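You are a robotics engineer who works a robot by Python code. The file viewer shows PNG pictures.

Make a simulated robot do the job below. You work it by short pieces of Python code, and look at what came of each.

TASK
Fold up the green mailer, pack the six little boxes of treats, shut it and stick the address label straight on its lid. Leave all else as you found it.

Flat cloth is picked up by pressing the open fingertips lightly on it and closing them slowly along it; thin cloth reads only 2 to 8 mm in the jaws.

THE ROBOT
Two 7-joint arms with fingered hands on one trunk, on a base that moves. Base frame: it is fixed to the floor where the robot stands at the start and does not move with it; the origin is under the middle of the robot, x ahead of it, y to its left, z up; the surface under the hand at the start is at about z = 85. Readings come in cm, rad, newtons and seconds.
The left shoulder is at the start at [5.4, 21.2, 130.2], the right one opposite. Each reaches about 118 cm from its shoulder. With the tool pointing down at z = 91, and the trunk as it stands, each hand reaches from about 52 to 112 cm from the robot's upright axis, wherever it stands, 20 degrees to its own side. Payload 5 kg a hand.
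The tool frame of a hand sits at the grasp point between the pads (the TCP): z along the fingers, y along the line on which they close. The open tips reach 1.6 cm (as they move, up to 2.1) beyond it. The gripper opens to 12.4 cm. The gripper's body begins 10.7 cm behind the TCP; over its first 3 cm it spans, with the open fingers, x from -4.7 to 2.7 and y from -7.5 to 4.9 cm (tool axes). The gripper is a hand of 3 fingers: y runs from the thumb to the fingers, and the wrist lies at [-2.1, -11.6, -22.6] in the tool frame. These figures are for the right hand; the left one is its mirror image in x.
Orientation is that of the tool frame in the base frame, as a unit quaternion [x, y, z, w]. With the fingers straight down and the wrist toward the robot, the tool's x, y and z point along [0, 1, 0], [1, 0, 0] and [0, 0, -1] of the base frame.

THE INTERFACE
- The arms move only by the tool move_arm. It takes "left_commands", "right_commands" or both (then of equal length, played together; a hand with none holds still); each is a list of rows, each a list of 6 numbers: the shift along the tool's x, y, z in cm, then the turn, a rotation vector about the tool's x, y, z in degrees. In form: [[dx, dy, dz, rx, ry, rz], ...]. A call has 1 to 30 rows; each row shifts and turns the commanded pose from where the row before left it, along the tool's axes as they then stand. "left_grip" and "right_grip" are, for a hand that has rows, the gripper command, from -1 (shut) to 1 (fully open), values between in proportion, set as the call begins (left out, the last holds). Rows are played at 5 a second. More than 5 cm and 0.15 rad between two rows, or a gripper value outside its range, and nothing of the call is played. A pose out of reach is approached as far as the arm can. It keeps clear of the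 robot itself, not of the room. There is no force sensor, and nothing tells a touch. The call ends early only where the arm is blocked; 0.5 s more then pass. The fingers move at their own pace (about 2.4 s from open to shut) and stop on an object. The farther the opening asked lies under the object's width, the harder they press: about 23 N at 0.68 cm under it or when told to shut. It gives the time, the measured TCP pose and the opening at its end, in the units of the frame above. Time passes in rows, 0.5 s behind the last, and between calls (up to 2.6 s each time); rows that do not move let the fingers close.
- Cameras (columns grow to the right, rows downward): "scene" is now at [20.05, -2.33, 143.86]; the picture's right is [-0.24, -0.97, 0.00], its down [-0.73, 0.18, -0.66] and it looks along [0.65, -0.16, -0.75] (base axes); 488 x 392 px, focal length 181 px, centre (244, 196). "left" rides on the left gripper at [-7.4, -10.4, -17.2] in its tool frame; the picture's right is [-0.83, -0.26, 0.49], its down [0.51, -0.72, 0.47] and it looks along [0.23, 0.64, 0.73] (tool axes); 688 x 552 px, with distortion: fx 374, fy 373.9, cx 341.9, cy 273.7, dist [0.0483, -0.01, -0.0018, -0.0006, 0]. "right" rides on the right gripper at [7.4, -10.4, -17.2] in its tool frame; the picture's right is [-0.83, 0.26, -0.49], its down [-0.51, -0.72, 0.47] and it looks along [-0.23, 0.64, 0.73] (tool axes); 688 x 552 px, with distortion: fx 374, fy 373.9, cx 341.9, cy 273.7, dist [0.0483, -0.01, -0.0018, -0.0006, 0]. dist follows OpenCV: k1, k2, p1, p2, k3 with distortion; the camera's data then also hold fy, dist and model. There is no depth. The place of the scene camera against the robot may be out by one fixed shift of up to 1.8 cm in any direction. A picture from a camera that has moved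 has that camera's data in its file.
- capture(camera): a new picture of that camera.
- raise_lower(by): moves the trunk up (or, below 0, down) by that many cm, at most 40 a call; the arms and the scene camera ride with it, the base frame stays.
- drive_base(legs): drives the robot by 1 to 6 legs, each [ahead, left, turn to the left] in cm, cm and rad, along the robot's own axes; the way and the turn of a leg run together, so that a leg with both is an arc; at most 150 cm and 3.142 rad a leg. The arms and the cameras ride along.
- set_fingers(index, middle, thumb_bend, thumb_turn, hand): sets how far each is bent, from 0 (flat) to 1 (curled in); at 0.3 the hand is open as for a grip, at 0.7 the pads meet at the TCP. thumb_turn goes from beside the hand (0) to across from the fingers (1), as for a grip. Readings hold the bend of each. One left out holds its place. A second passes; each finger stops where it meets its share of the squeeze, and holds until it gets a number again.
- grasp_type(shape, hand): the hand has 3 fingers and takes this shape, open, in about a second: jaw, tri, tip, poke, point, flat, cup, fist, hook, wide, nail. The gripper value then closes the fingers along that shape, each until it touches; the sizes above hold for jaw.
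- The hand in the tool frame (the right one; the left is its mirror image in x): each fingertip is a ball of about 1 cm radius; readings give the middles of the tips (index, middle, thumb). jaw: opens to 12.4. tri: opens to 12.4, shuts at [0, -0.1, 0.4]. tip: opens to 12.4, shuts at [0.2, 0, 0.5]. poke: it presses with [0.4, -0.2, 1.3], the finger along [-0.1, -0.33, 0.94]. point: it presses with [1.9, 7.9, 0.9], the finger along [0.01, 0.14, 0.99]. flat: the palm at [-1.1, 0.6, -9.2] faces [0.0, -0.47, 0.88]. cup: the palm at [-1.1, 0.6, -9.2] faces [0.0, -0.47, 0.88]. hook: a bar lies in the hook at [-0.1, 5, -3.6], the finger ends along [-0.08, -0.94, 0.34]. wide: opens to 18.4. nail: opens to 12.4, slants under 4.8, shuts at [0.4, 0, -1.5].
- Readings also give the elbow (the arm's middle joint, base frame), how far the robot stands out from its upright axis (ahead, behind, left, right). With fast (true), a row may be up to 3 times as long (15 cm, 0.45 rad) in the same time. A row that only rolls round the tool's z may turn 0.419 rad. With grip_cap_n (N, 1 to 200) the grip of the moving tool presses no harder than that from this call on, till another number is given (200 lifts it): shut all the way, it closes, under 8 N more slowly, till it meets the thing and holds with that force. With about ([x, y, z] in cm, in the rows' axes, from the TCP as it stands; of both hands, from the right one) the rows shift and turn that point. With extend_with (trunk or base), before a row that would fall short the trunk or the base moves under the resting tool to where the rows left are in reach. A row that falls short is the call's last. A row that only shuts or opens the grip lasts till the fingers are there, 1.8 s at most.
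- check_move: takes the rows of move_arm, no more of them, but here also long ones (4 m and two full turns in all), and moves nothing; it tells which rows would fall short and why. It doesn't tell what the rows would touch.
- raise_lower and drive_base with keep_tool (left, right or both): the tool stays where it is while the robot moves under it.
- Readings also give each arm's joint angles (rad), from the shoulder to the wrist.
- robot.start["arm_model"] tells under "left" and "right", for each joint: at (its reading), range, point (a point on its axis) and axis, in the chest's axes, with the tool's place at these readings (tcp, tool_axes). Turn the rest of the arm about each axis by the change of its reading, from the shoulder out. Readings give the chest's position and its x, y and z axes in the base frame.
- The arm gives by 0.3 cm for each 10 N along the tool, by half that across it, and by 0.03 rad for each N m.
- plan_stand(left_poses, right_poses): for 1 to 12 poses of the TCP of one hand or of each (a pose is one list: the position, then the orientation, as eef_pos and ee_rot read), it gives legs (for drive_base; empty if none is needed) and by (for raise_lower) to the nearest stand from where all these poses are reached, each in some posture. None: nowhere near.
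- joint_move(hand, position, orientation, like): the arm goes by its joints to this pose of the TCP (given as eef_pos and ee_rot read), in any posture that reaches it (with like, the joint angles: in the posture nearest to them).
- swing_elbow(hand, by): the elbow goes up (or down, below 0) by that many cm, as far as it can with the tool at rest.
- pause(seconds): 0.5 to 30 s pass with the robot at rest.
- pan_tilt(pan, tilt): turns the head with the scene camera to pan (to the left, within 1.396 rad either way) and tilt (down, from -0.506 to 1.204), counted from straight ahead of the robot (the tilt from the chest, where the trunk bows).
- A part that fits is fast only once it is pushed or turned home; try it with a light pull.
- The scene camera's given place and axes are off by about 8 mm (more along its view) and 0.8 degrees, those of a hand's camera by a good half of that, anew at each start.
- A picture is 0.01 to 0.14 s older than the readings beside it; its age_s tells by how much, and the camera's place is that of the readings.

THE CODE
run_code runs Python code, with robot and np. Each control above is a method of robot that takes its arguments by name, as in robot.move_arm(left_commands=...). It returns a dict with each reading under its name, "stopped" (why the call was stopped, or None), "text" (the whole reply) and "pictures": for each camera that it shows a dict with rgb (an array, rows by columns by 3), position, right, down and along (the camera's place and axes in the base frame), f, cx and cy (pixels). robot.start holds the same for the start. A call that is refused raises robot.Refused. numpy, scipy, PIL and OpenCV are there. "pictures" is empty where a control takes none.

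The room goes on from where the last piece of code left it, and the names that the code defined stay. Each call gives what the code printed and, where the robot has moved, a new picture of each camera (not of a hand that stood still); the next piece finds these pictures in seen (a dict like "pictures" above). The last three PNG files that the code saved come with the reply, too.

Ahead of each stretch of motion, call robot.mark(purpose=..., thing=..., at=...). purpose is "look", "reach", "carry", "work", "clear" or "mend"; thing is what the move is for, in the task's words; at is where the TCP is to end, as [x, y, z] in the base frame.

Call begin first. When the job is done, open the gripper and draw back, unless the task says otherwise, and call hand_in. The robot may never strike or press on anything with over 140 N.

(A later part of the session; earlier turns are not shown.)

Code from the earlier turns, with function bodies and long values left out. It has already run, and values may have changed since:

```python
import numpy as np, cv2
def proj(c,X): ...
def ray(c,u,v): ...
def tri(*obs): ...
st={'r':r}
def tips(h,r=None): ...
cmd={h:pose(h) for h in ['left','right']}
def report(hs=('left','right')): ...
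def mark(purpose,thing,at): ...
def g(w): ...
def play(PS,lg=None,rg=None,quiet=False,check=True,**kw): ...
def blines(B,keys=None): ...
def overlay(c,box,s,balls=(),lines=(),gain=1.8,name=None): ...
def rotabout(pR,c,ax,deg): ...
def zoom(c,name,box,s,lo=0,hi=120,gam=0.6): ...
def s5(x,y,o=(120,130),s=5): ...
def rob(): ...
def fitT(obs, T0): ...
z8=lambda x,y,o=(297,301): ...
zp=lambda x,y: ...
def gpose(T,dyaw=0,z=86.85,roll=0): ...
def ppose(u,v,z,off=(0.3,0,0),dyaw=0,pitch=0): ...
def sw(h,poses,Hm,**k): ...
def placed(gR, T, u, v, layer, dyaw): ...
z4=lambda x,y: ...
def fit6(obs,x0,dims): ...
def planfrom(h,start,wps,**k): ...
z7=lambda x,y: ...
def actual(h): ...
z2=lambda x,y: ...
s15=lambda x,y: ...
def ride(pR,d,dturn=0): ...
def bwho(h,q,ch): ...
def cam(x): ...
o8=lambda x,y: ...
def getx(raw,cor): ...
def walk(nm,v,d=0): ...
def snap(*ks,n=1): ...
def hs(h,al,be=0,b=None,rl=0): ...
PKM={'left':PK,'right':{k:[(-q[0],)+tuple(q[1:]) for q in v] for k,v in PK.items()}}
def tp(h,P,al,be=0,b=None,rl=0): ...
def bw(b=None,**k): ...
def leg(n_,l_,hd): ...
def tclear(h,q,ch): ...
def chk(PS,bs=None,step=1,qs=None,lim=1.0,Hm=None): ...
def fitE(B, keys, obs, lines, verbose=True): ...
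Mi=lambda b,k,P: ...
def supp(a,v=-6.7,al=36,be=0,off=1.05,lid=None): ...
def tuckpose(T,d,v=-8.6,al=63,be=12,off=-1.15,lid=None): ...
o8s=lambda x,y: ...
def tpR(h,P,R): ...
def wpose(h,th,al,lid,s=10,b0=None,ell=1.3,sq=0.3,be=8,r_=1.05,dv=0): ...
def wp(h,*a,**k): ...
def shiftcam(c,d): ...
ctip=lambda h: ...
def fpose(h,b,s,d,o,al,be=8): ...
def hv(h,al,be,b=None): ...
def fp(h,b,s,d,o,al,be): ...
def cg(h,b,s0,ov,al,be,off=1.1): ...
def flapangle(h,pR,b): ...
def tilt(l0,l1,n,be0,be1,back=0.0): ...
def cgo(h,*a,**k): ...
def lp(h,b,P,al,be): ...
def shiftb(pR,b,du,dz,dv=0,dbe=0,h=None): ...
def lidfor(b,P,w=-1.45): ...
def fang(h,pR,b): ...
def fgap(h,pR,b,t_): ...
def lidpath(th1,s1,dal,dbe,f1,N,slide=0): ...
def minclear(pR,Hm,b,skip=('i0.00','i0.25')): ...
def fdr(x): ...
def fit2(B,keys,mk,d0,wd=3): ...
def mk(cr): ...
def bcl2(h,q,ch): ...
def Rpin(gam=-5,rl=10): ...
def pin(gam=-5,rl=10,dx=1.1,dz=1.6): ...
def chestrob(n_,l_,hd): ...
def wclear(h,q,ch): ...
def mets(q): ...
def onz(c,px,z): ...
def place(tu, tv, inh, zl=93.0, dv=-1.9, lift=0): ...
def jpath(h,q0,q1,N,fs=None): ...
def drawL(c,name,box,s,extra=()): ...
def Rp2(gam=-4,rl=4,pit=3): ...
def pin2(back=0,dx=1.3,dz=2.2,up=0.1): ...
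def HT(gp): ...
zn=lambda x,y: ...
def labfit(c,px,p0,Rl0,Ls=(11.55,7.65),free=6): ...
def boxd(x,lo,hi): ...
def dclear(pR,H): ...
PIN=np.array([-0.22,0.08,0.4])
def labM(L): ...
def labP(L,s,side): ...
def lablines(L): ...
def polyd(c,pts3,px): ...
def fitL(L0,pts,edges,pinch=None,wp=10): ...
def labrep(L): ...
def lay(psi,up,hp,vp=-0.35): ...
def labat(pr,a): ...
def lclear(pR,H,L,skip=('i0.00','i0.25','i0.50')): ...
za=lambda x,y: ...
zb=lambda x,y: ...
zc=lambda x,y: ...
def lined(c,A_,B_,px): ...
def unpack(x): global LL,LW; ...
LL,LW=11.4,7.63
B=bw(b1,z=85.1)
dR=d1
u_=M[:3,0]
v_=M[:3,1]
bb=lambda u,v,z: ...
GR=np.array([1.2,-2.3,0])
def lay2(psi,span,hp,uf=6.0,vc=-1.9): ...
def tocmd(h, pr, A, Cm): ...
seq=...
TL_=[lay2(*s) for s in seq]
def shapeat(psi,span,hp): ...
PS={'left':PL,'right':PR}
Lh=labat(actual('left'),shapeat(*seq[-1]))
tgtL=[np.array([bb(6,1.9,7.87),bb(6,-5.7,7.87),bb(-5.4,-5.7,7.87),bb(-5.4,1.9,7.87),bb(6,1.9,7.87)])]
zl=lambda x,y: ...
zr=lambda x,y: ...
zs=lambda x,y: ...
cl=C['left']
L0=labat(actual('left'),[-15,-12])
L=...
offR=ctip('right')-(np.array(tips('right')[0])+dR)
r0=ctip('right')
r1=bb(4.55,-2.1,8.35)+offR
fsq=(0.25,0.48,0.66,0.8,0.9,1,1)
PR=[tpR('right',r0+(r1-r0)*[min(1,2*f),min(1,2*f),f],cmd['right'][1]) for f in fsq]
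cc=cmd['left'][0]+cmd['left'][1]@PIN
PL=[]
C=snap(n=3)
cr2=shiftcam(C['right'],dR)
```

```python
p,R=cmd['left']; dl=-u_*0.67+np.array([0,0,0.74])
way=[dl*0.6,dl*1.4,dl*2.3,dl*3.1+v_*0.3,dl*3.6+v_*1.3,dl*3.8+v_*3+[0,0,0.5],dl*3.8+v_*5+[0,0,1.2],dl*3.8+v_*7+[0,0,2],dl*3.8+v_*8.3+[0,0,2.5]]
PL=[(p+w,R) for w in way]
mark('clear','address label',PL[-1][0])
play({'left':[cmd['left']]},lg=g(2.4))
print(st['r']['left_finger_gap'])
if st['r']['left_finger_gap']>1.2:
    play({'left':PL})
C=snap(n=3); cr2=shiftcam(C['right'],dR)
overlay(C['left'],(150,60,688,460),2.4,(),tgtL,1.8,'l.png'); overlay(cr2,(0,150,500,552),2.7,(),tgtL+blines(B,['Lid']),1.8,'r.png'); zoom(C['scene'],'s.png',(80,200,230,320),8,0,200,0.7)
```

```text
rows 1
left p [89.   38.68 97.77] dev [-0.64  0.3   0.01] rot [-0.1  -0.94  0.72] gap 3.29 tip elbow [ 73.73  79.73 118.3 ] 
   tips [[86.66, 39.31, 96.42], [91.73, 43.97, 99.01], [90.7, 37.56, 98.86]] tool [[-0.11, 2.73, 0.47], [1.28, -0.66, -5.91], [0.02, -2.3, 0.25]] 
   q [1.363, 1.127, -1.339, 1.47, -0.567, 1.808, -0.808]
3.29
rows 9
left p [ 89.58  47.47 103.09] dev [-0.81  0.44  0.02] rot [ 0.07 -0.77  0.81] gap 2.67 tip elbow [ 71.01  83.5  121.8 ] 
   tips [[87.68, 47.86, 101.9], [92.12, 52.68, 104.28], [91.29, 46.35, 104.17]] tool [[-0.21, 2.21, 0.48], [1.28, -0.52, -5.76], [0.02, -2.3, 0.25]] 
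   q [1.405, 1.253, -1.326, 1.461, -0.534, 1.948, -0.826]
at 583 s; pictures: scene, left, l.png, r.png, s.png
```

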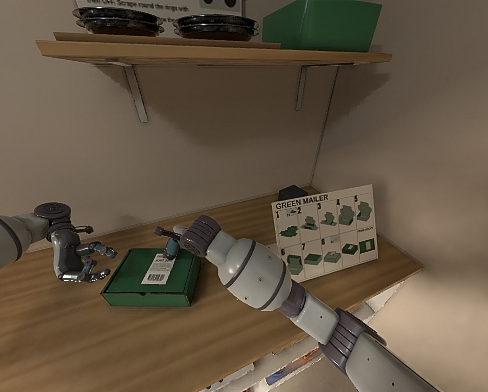

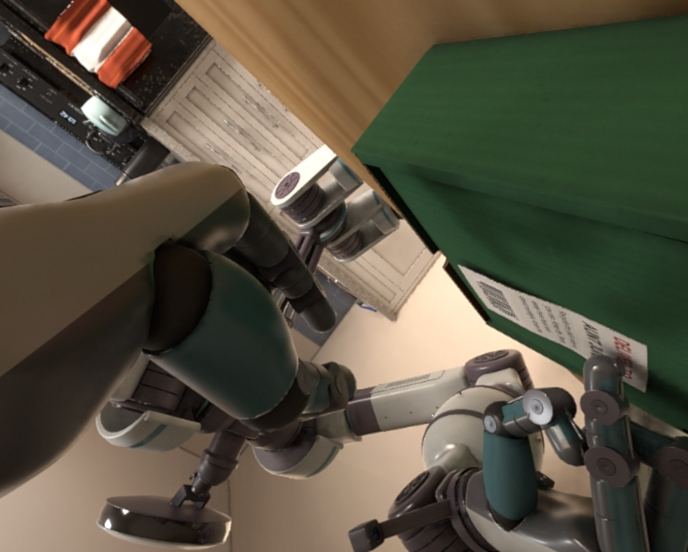

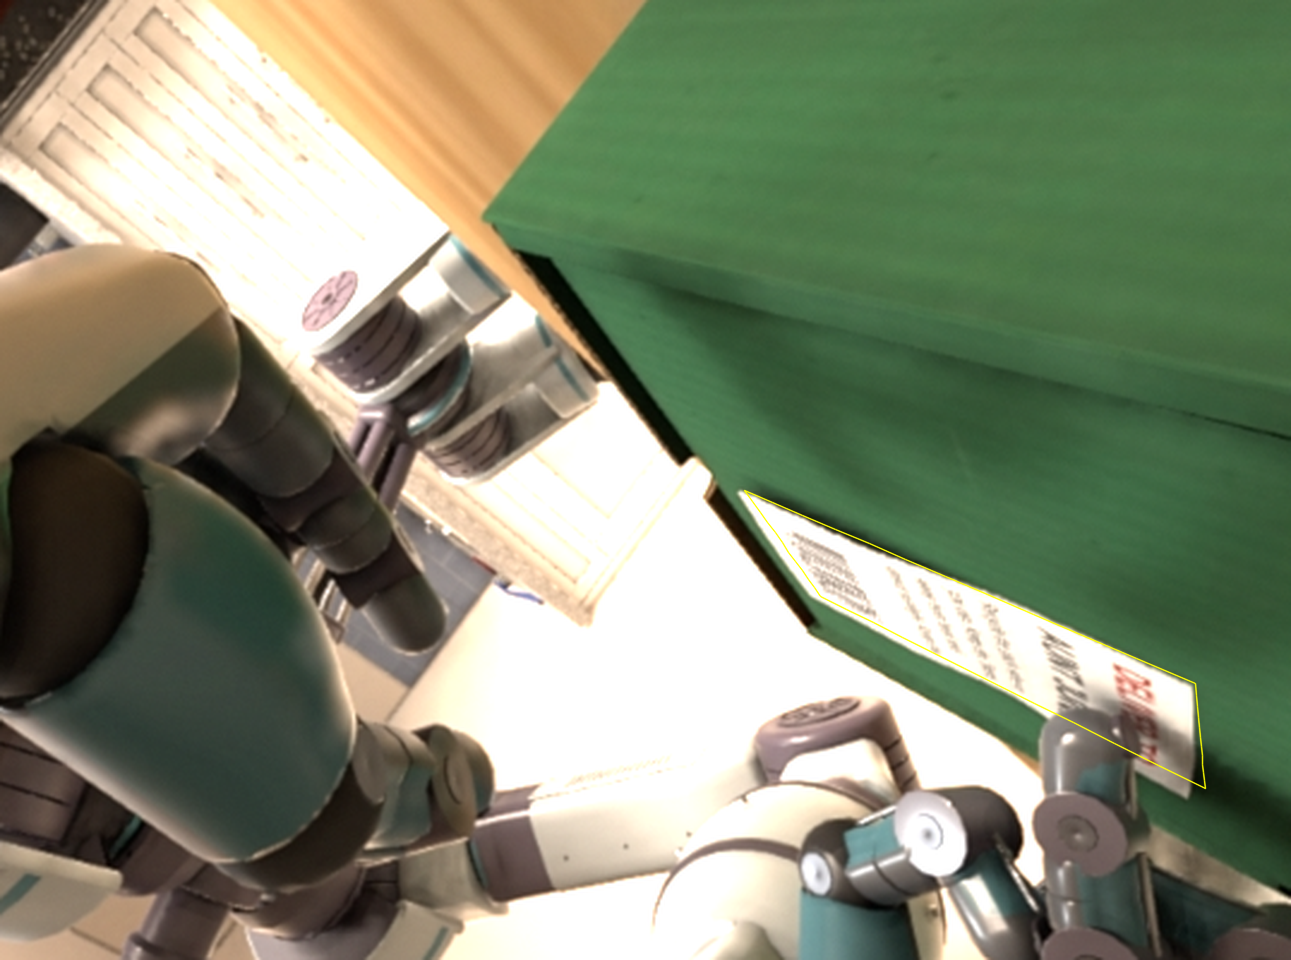

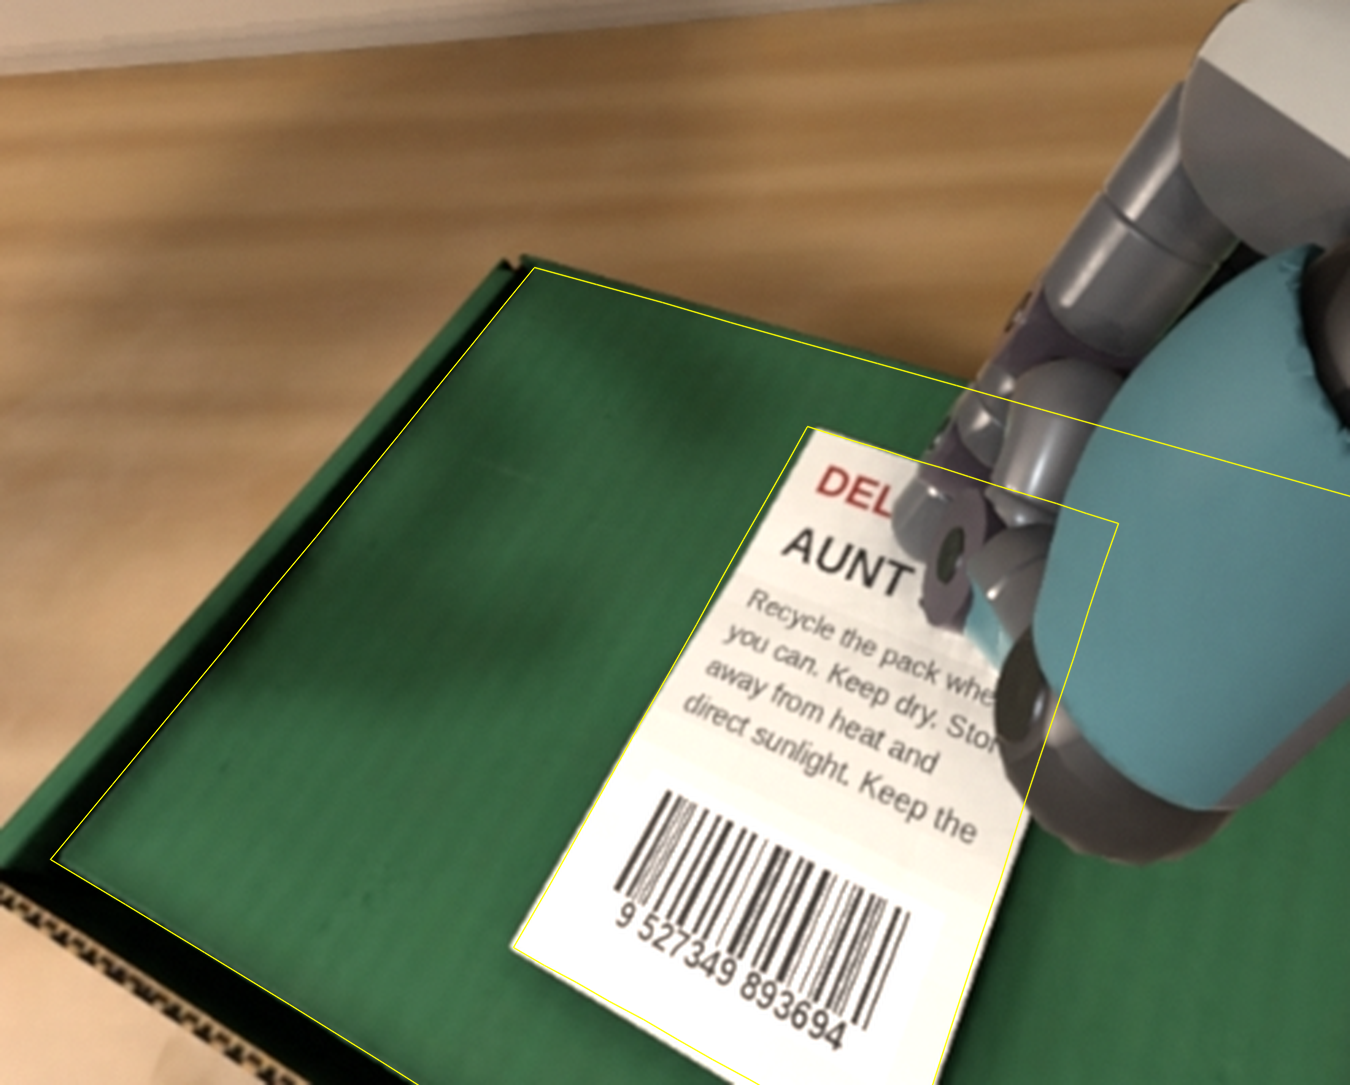

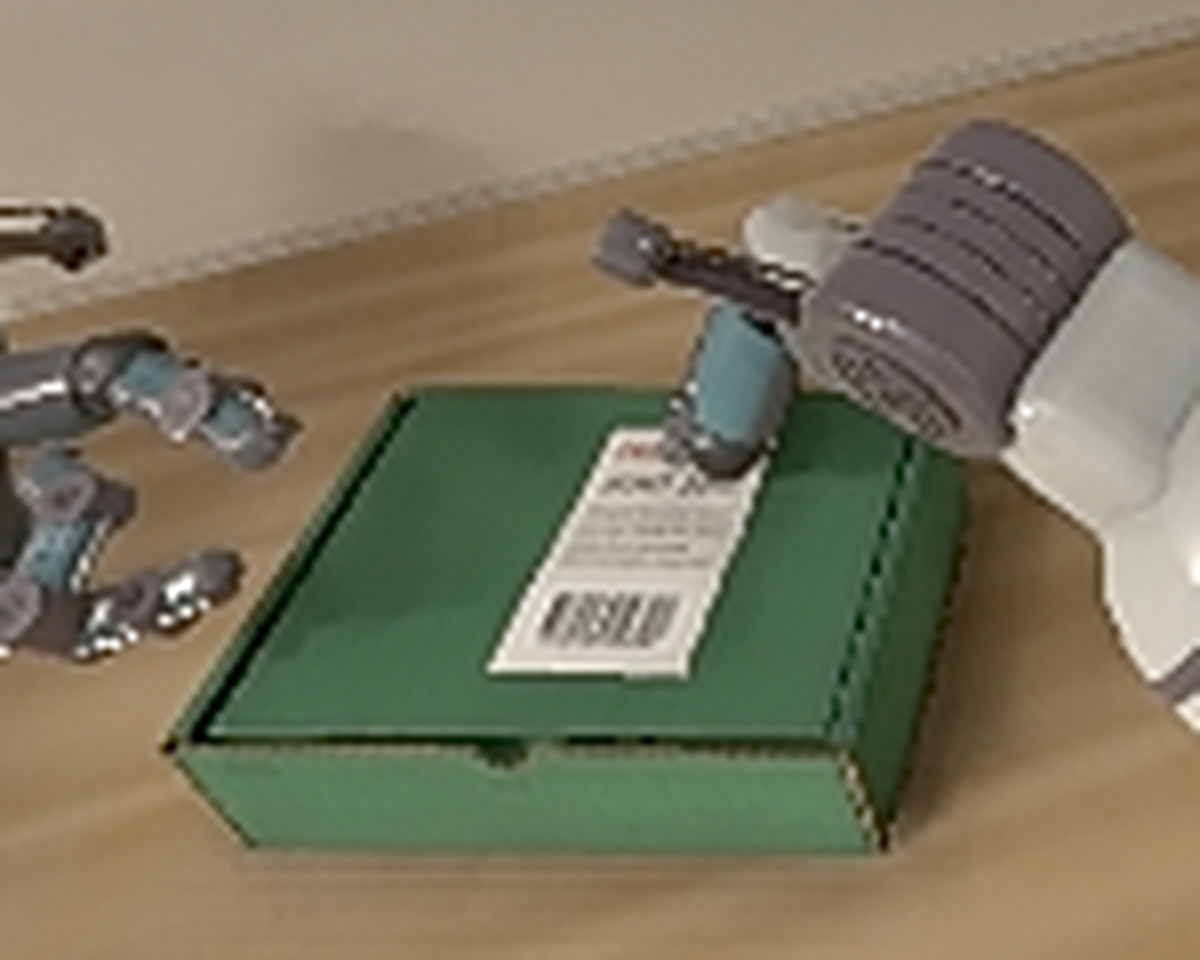

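```python
report(['right']); print(Mi(B,'base',np.array(tips('right')[0])+dR).round(2))
zoom(C['right'],'a.png',(0,400,260,552),5,0,90,0.6); zoom(C['right'],'b.png',(150,230,370,320),6,0,90,0.6); zoom(C['left'],'c.png',(340,130,688,420),3.8,0,110,0.6)
```

```text
right p [94.17 33.61 94.31] dev [-0.26  0.19  0.82] rot [ 0.29 -0.54 -0.46] gap 0.01 poke elbow [51.33 -6.38 93.6 ] 
   tips [[94.35, 34.1, 94.24], [93.14, 29.28, 98.14], [93.69, 31.45, 98.89]] tool [[0.39, 0.07, 0.36], [-1.33, -0.36, -5.71], [0.92, -0.4, -4.98]] 
   q [1.016, 0.143, -0.953, 1.861, 0.456, -1.304, 1.258]
[ 4.53 -2.07  9.1 ]
at 583 s; pictures: a.png, b.png, c.png
```

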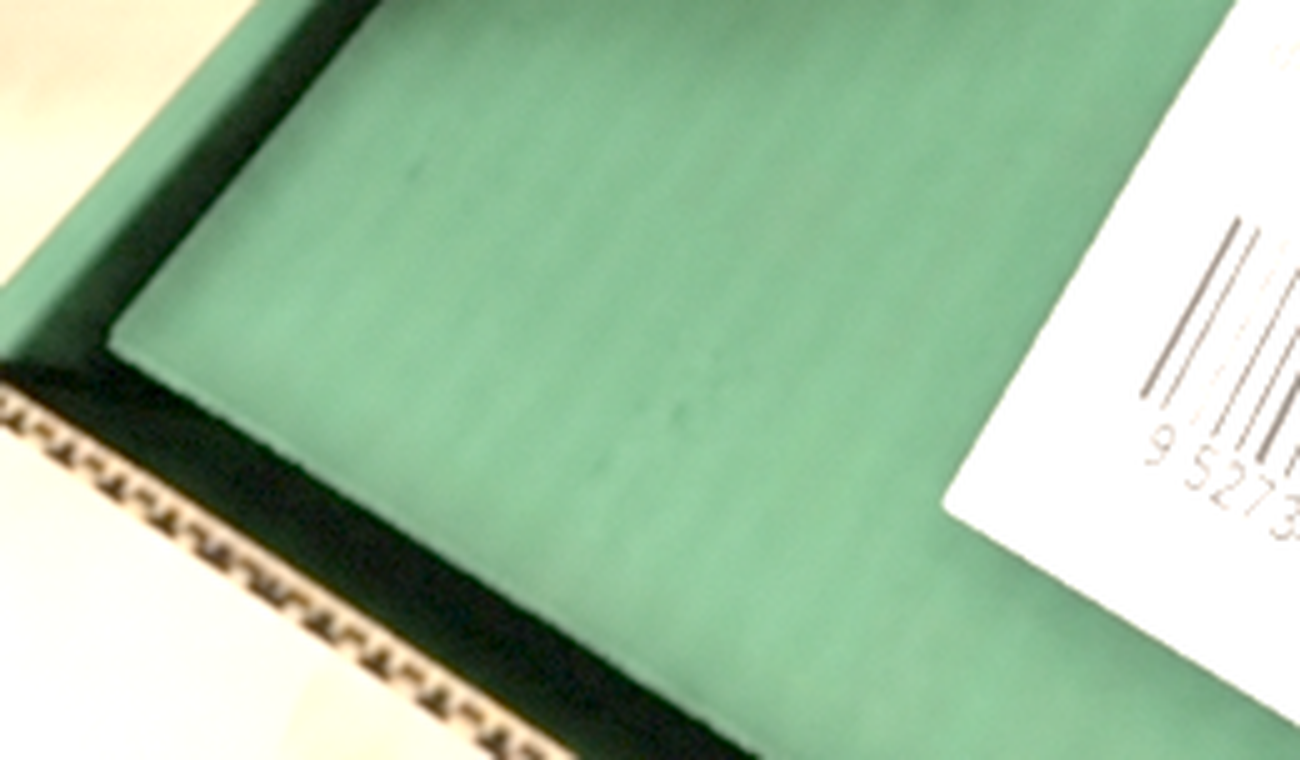

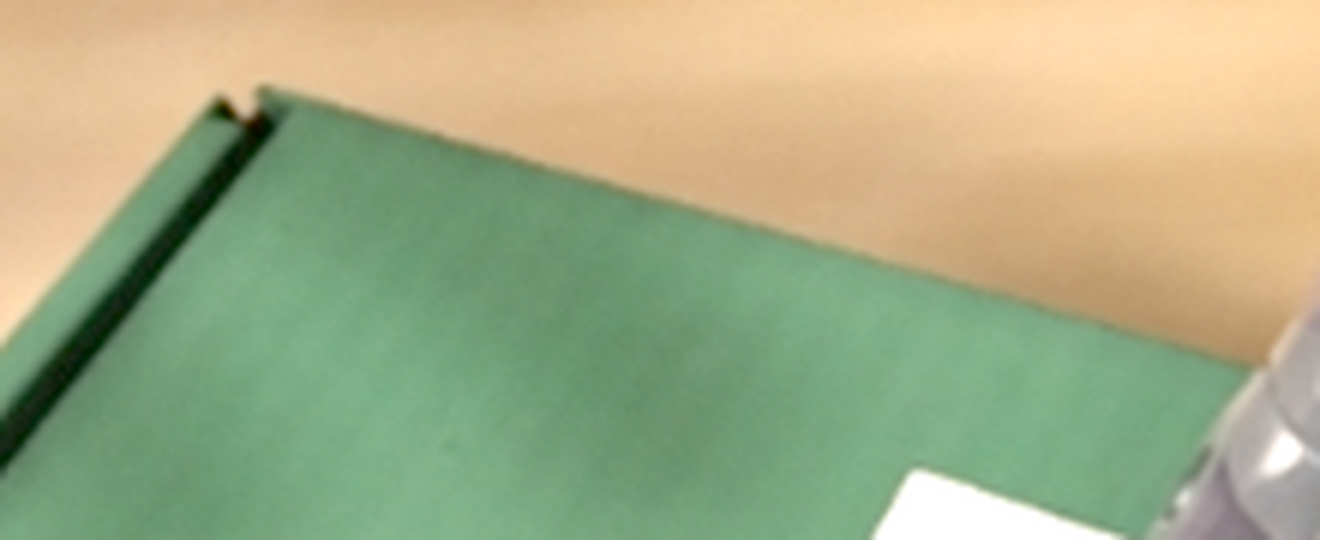

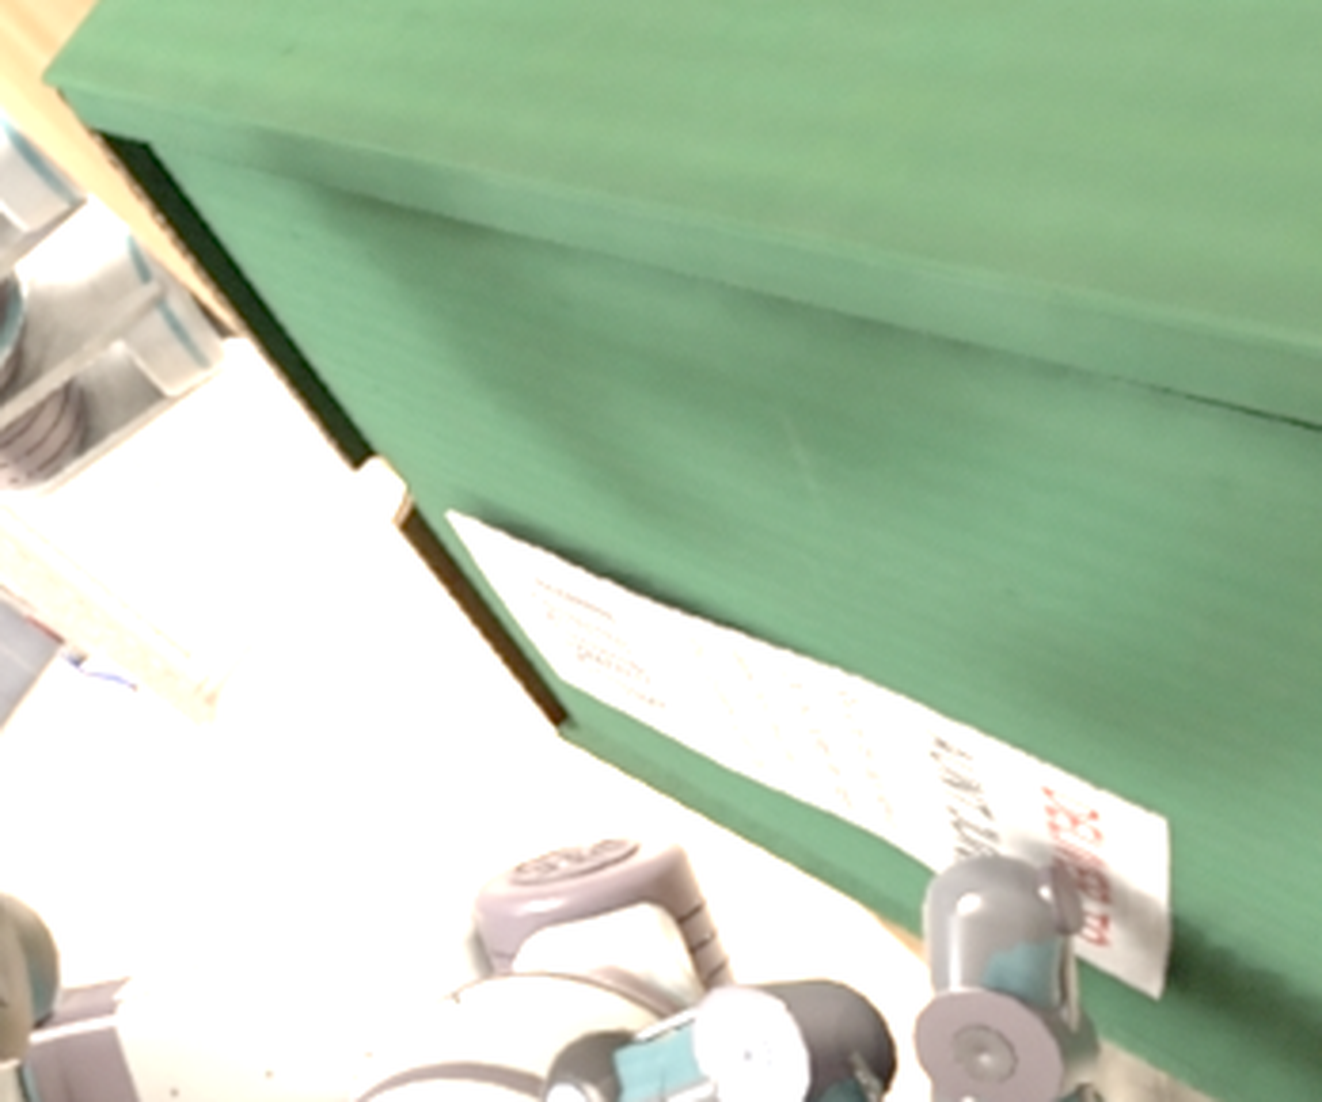

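```python
za=lambda x,y:s5(x,y,(0,400),5); zb=lambda x,y:s5(x,y,(150,230),6); zc=lambda x,y:s5(x,y,(340,130),3.8); cl=C['left']
for nm,px,z in (('rim BL',zb(220,97),93.05),('hinge L',zb(262,87),93.0),('hinge mid',zb(1250,365),93.0),('label BL',zb(915,468),93.0),('lid FL',za(108,345),92.5),('lid F',za(760,755),92.5),('front wall in',za(10,378),93.0),('front wall in2',za(580,752),93.0),('label FL',za(942,505),93.0)):
    print(nm,Mi(B,'base',onz(cr2,px,z)).round(2))
for nm,a,b in (('label FL',za(942,505),zc(445,510)),('label BL',zb(915,468),zc(1166,817))):
    X,e=tri((cr2,*a),(cl,*b)); print(nm,Mi(B,'base',X).round(2),np.round(e,2))
for nm,px,z in (('label BR',zc(1160,998),93.0),('label FR',zc(560,678),93.0),('rim FL',zc(44,77),93.05),('rim FR',zc(558,737),93.05)): print(nm,Mi(B,'base',onz(cl,px,z)).round(2))
```

```text
rim BL [ 8.14 12.7   7.95]
hinge L [ 8.49 12.32  7.9 ]
hinge mid [ 8.43 -1.27  7.9 ]
label BL [6.05 1.66 7.9 ]
lid FL [-7.61 11.74  7.4 ]
lid F [-7.67  2.58  7.4 ]
front wall in [-8.12 11.98  7.9 ]
front wall in2 [-8.19  3.9   7.9 ]
label FL [-5.43  1.97  7.9 ]
label FL [-5.48  1.98  7.98] [0.07 0.07]
label BL [6.   1.69 7.86] [0.07 0.07]
label BR [ 5.59 -7.42  7.9 ]
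label FR [-6.05 -6.32  7.9 ]
rim FL [-8.18 13.23  7.95]
rim FR [ -8.24 -12.3    7.95]
at 583 s; pictures: none, as the robot has not moved
```

```python
p,R=cmd['right']
PR=[(p+np.array([0,0,dz])-u_*du,R) for du,dz in ((0,0.25),(0.15,0.42),(0.5,0.42),(0.95,0.4),(1.4,0.38))]
mark('work','address label',PR[-1][0])
play({'right':PR}); print(Mi(B,'base',np.array(tips('right')[0])+dR).round(2))
Cprev=C; C=snap(n=3); cr2=shiftcam(C['right'],dR)
overlay(C['left'],(340,130,688,420),3.8,(),tgtL+blines(B,['Lid']),1.4,'l.png'); overlay(cr2,(0,150,500,552),2.7,(),tgtL+blines(B,['Lid']),1.5,'r.png'); zoom(C['scene'],'s.png',(80,200,230,320),8,0,200,0.7)
```

```text
rows 5
right p [92.95 33.87 94.52] dev [-0.18 -0.07  0.65] rot [-0.03 -1.04 -0.53] gap 0.01 poke elbow [51.08 -6.12 93.4 ] 
   tips [[93.97, 34.23, 94.09], [91.88, 29.56, 98.37], [92.43, 31.74, 99.1]] tool [[0.27, 0.94, 0.63], [-1.33, -0.36, -5.71], [0.92, -0.4, -4.98]] 
   q [1.005, 0.147, -0.956, 1.895, 0.435, -1.323, 1.272]
[ 4.13 -2.1   8.94]
at 585 s; pictures: scene, right, l.png, r.png, s.png
```

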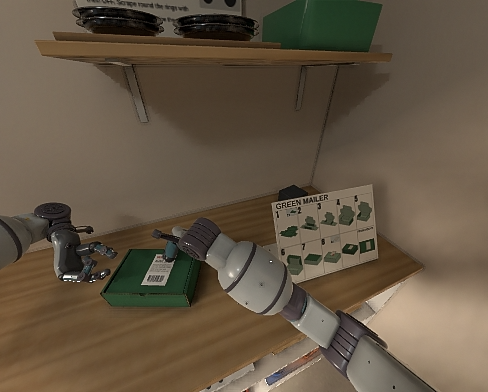

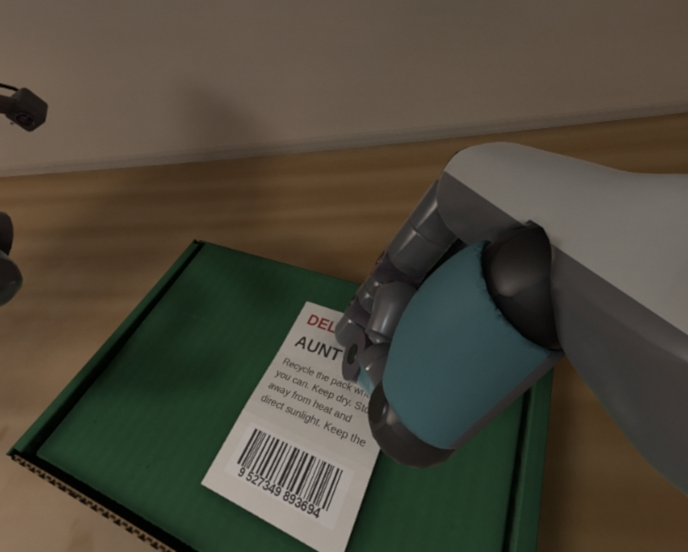

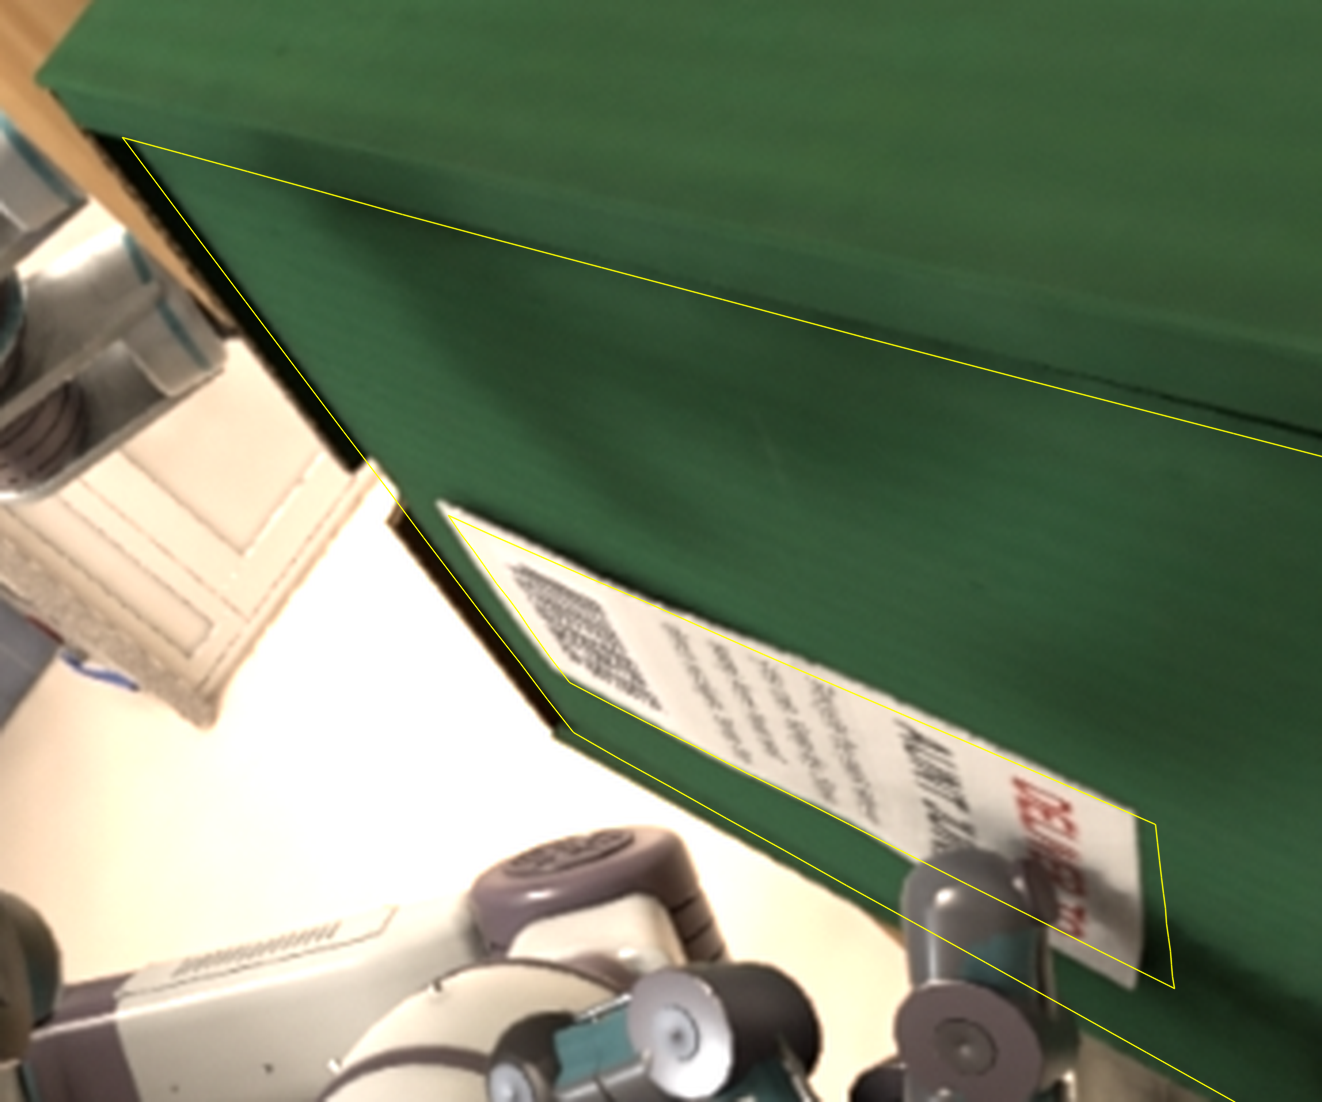

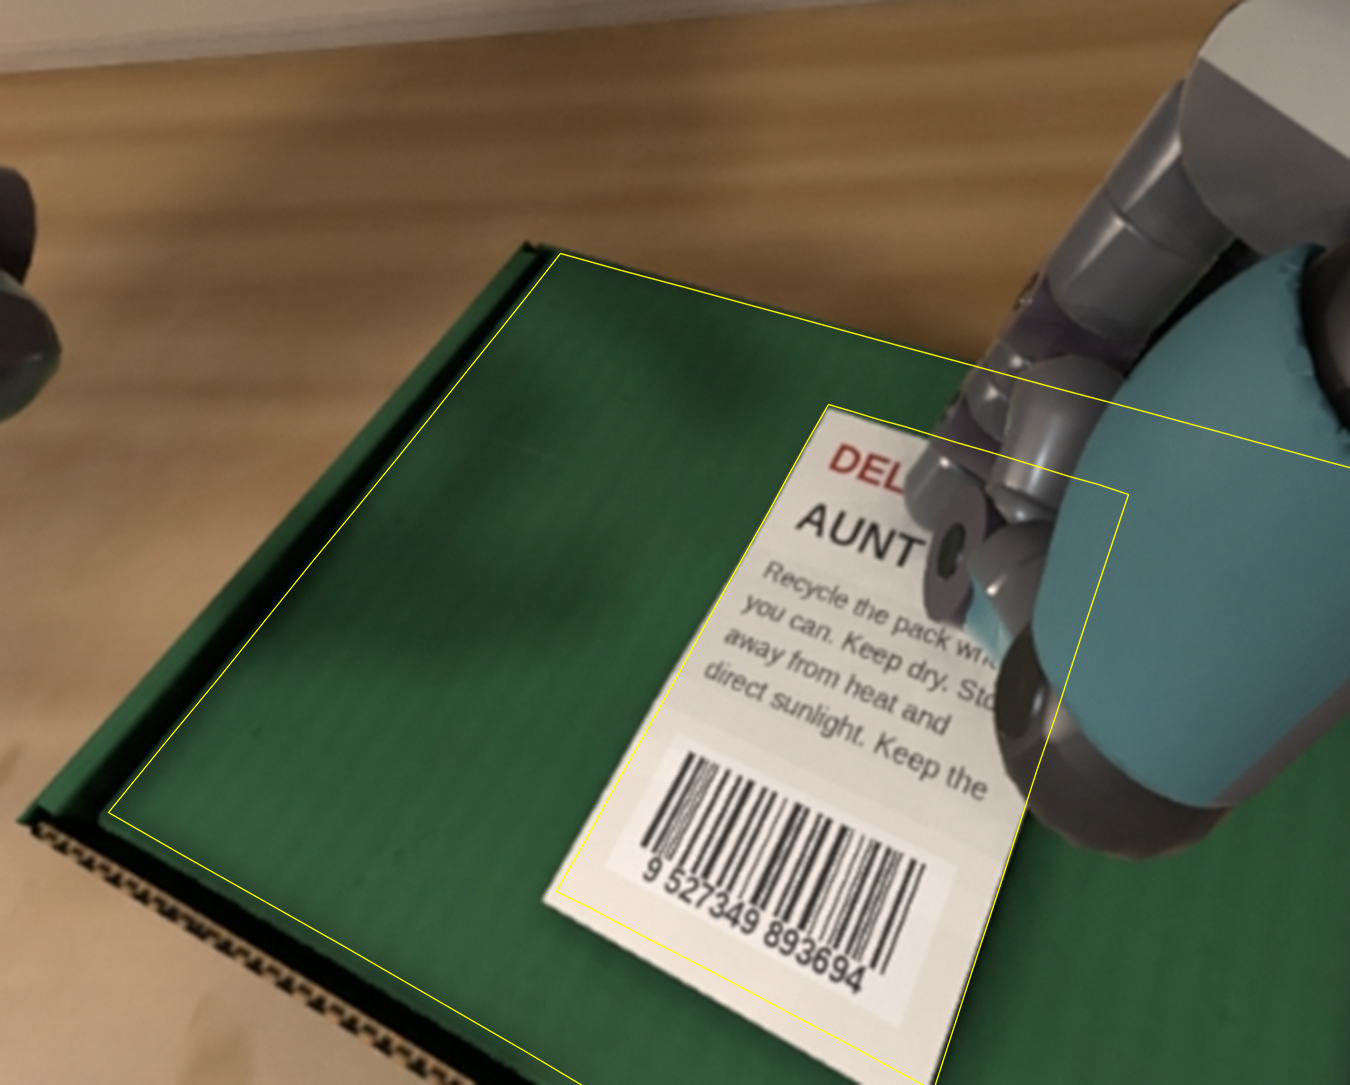

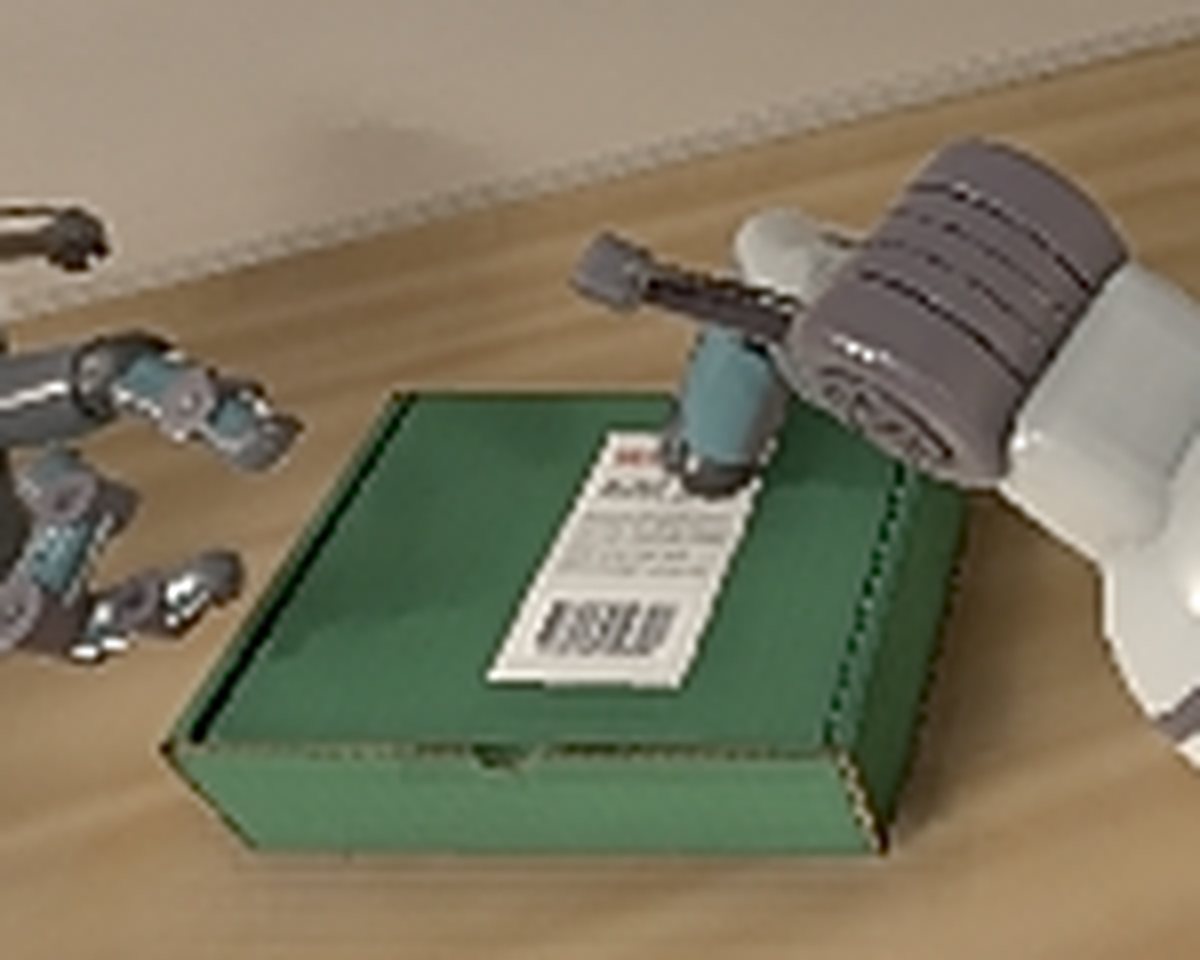

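```python
R=cmd['right'][1]; q0=Mi(B,'base',ctip('right')-offR); print(q0)
way=[(q0[0]+0.45,-2.1,q0[2]+0.15),(q0[0]+0.6,-2.1,9.3),(q0[0]+0.2,-2.1,10.0),(2.2,-2.0,10.4),(0.7,-1.9,10.2),(0.0,-1.9,9.6),(-0.1,-1.9,9.0),(-0.15,-1.9,8.6),(-0.2,-1.9,8.35),(-0.2,-1.9,8.35),(-0.2,-1.9,8.35),
     (-0.15,-1.9,8.9),(-0.4,-1.9,9.7),(-1.7,-1.85,10.2),(-3.1,-1.8,10.0),(-3.8,-1.8,9.45),(-3.9,-1.8,8.85),(-3.95,-1.8,8.45),(-4.0,-1.8,8.15),(-4.0,-1.8,8.15),(-4.0,-1.8,8.15)]
PR=[tpR('right',bb(*w)+offR,R) for w in way]
chk({'right':PR,'left':[cmd['left']]*len(PR)},B,step=5,lim=0.8,Hm={'left':HT(2.7),'right':PKM['right']})
mark('work','address label',PR[-1][0])
play({'right':PR[:11]}); print(Mi(B,'base',np.array(tips('right')[0])+dR).round(2))
C=snap(n=3); cr2=shiftcam(C['right'],dR)
overlay(C['left'],(340,130,688,420),3.8,(),tgtL,1.4,'l.png'); overlay(cr2,(0,150,600,552),2.2,(),tgtL+blines(B,['Lid']),1.5,'r.png')
```

```text
[ 3.15 -2.1   8.73]
0 hh 17.4  | r e0.0 el[51. -6. 94.] q5 -1.3 q6 1.3 bd 11 tb 5 {'Lid:i0.00': -0.0} | l e0.0 el[ 72.  82. 123.] q5 2.0 q6 -0.9 bd 53 tb 13 {}
5 hh 16.0  | r e0.0 el[50. -6. 93.] q5 -1.4 q6 1.3 bd 13 tb 5 {'Lid:i0.00': 0.78} | l e0.0 el[ 72.  82. 123.] q5 2.0 q6 -0.9 bd 53 tb 13 {}
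10 hh 16.0  | r e0.0 el[50. -6. 92.] q5 -1.3 q6 1.3 bd 13 tb 5 {'Lid:i0.00': -0.47} | l e0.0 el[ 72.  82. 123.] q5 2.0 q6 -0.9 bd 53 tb 13 {}
15 hh 15.2  | r e0.0 el[49. -5. 92.] q5 -1.4 q6 1.3 bd 15 tb 5 {'Lid:i0.00': 0.69} | l e0.0 el[ 72.  82. 123.] q5 2.0 q6 -0.9 bd 53 tb 13 {}
20 hh 15.3  | r e0.0 el[48. -5. 91.] q5 -1.4 q6 1.3 bd 15 tb 6 {'Lid:i0.00': -0.6} | l e0.0 el[ 72.  82. 123.] q5 2.0 q6 -0.9 bd 53 tb 13 {}
rows 11
right p [90.   35.35 94.18] dev [-0.09 -0.03  0.69] rot [ 0.19 -0.6  -0.54] gap 0.01 poke elbow [49.89 -5.96 91.94] 
   tips [[90.24, 35.94, 94.1], [88.96, 31.03, 98.02], [89.52, 33.2, 98.76]] tool [[0.46, 0.1, 0.43], [-1.33, -0.36, -5.71], [0.92, -0.4, -4.98]] 
   q [0.969, 0.15, -0.984, 1.96, 0.394, -1.353, 1.312]
[ 0.03 -1.91  8.95]
at 587 s; pictures: scene, right, l.png, r.png
```

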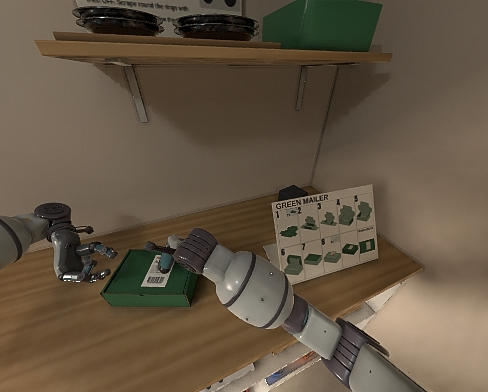

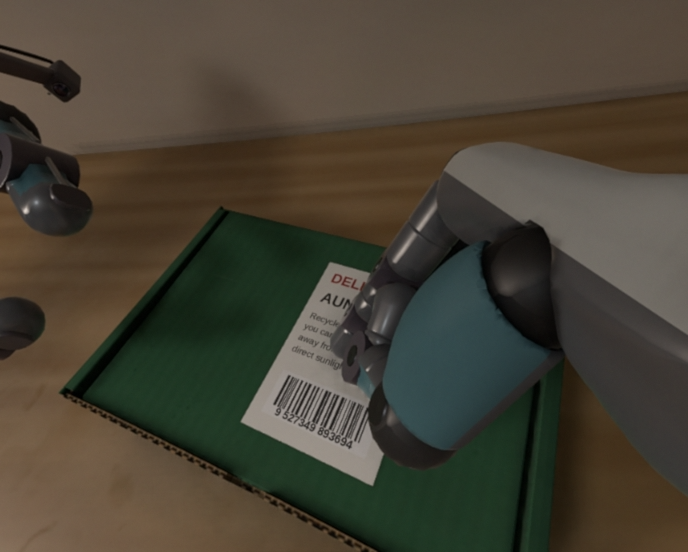

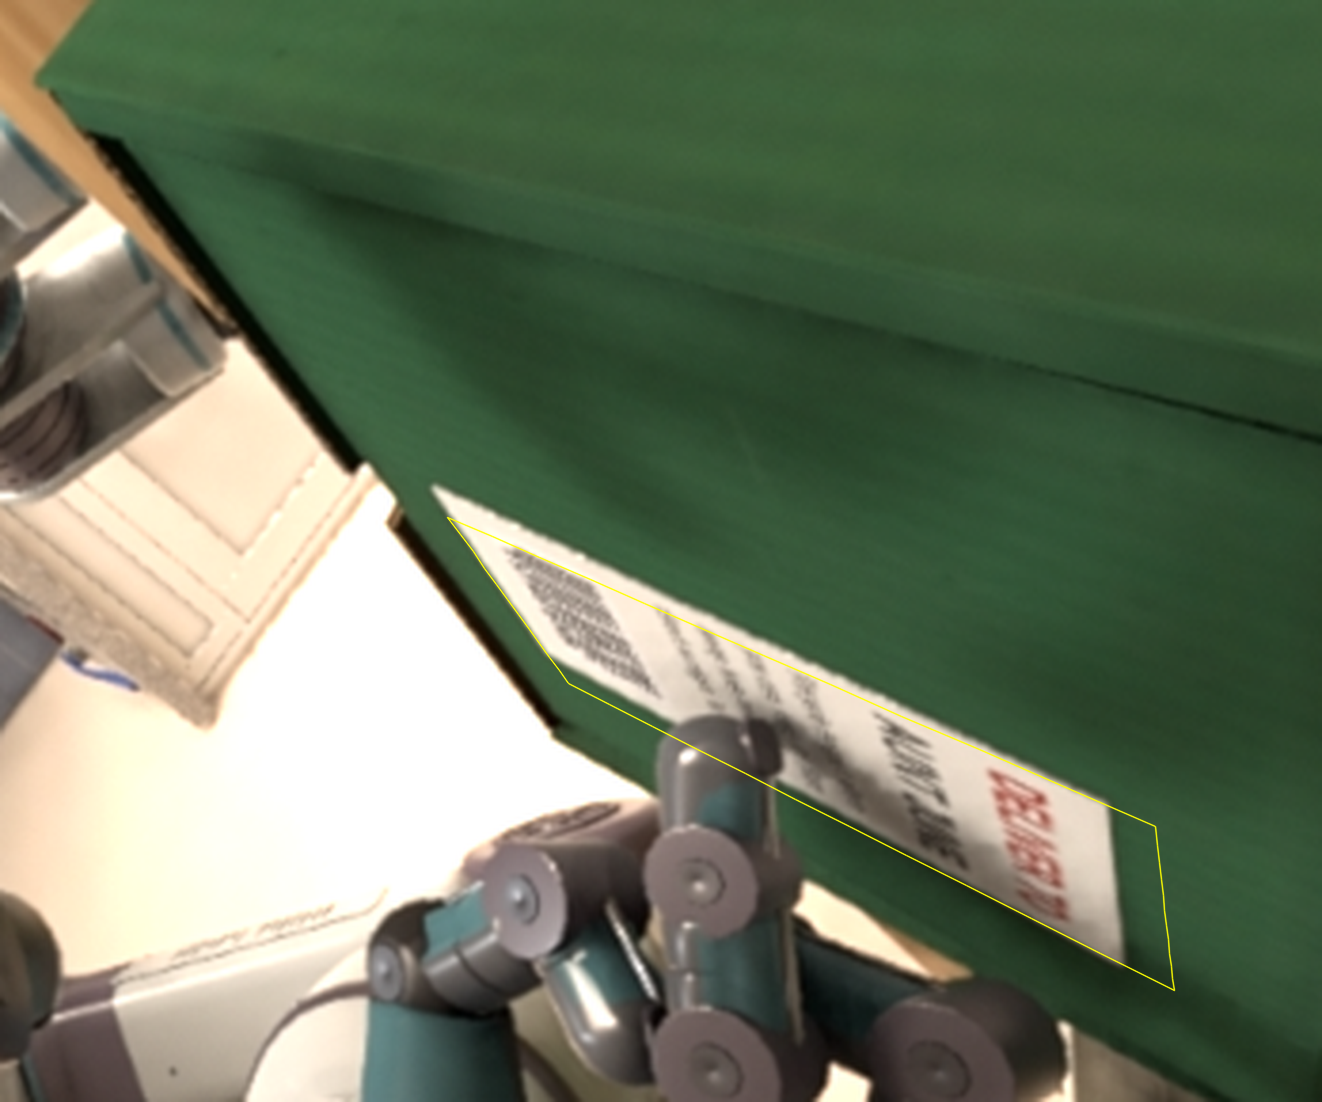

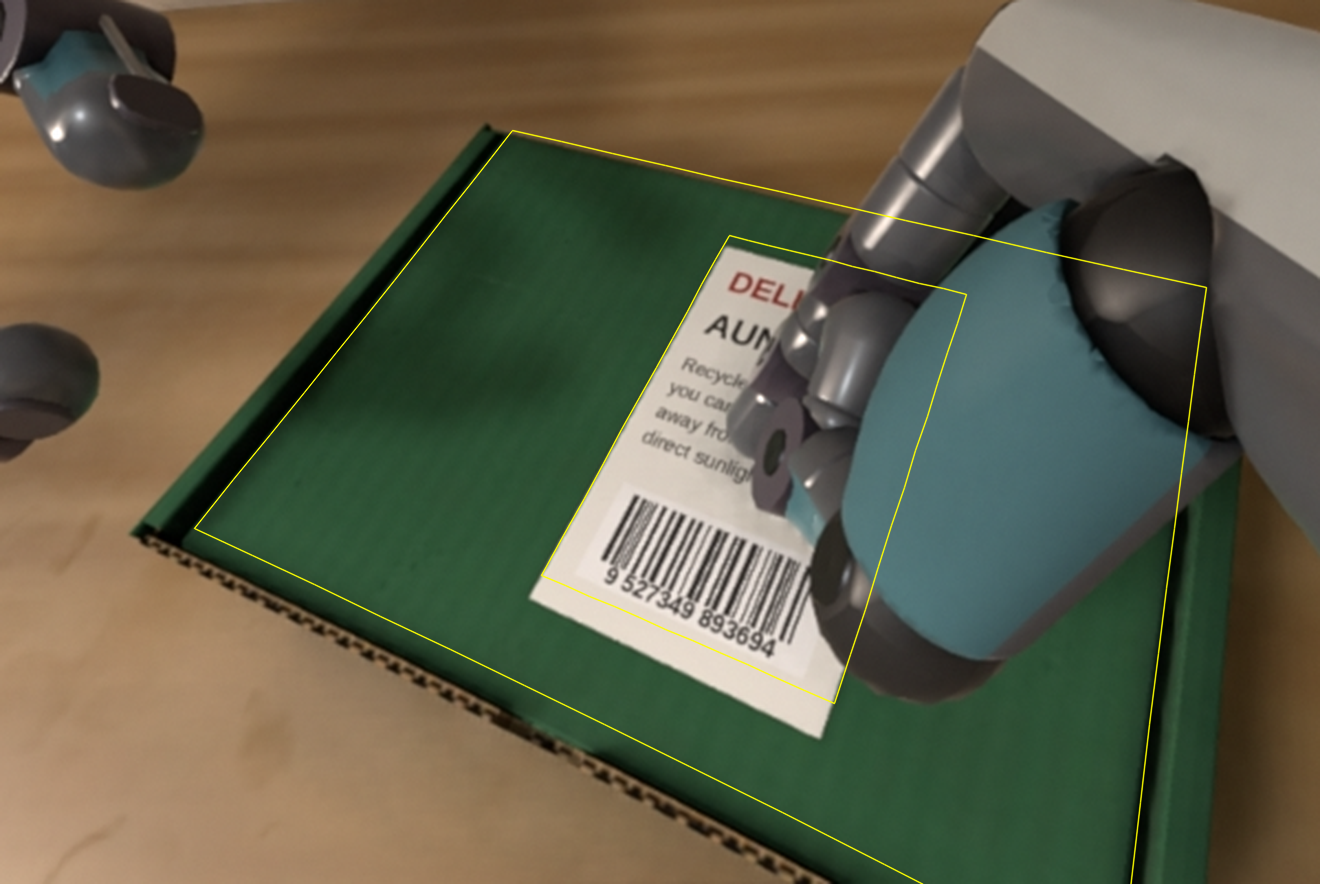

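```python
way=[(-0.15,-1.9,8.9),(-0.4,-1.9,9.7),(-1.7,-1.85,10.2),(-3.1,-1.8,10.0),(-3.9,-1.8,9.45),(-4.1,-1.8,8.9),(-4.2,-1.8,8.55),(-4.25,-1.8,8.3),(-4.25,-1.8,8.3),(-4.25,-1.8,8.3)]
PR=[tpR('right',bb(*w)+offR,R) for w in way]
play({'right':PR}); print(Mi(B,'base',np.array(tips('right')[0])+dR).round(2))
C=snap(n=3); cr2=shiftcam(C['right'],dR)
overlay(C['left'],(340,130,688,420),3.8,(),tgtL,1.4,'l.png'); overlay(cr2,(0,150,600,552),2.2,(),tgtL+blines(B,['Lid']),1.5,'r.png')
```

```text
rows 10
right p [86.26 37.   94.03] dev [-0.12  0.01  0.59] rot [ 0.13 -0.49 -0.61] gap 0.01 poke elbow [48.58 -5.64 91.02] 
   tips [[86.37, 37.6, 93.93], [85.22, 32.69, 97.88], [85.78, 34.86, 98.61]] tool [[0.43, -0.02, 0.44], [-1.33, -0.36, -5.71], [0.92, -0.4, -4.98]] 
   q [0.93, 0.155, -1.019, 2.037, 0.344, -1.395, 1.354]
[-4.18 -1.82  8.78]
at 589 s; pictures: scene, right, l.png, r.png
```

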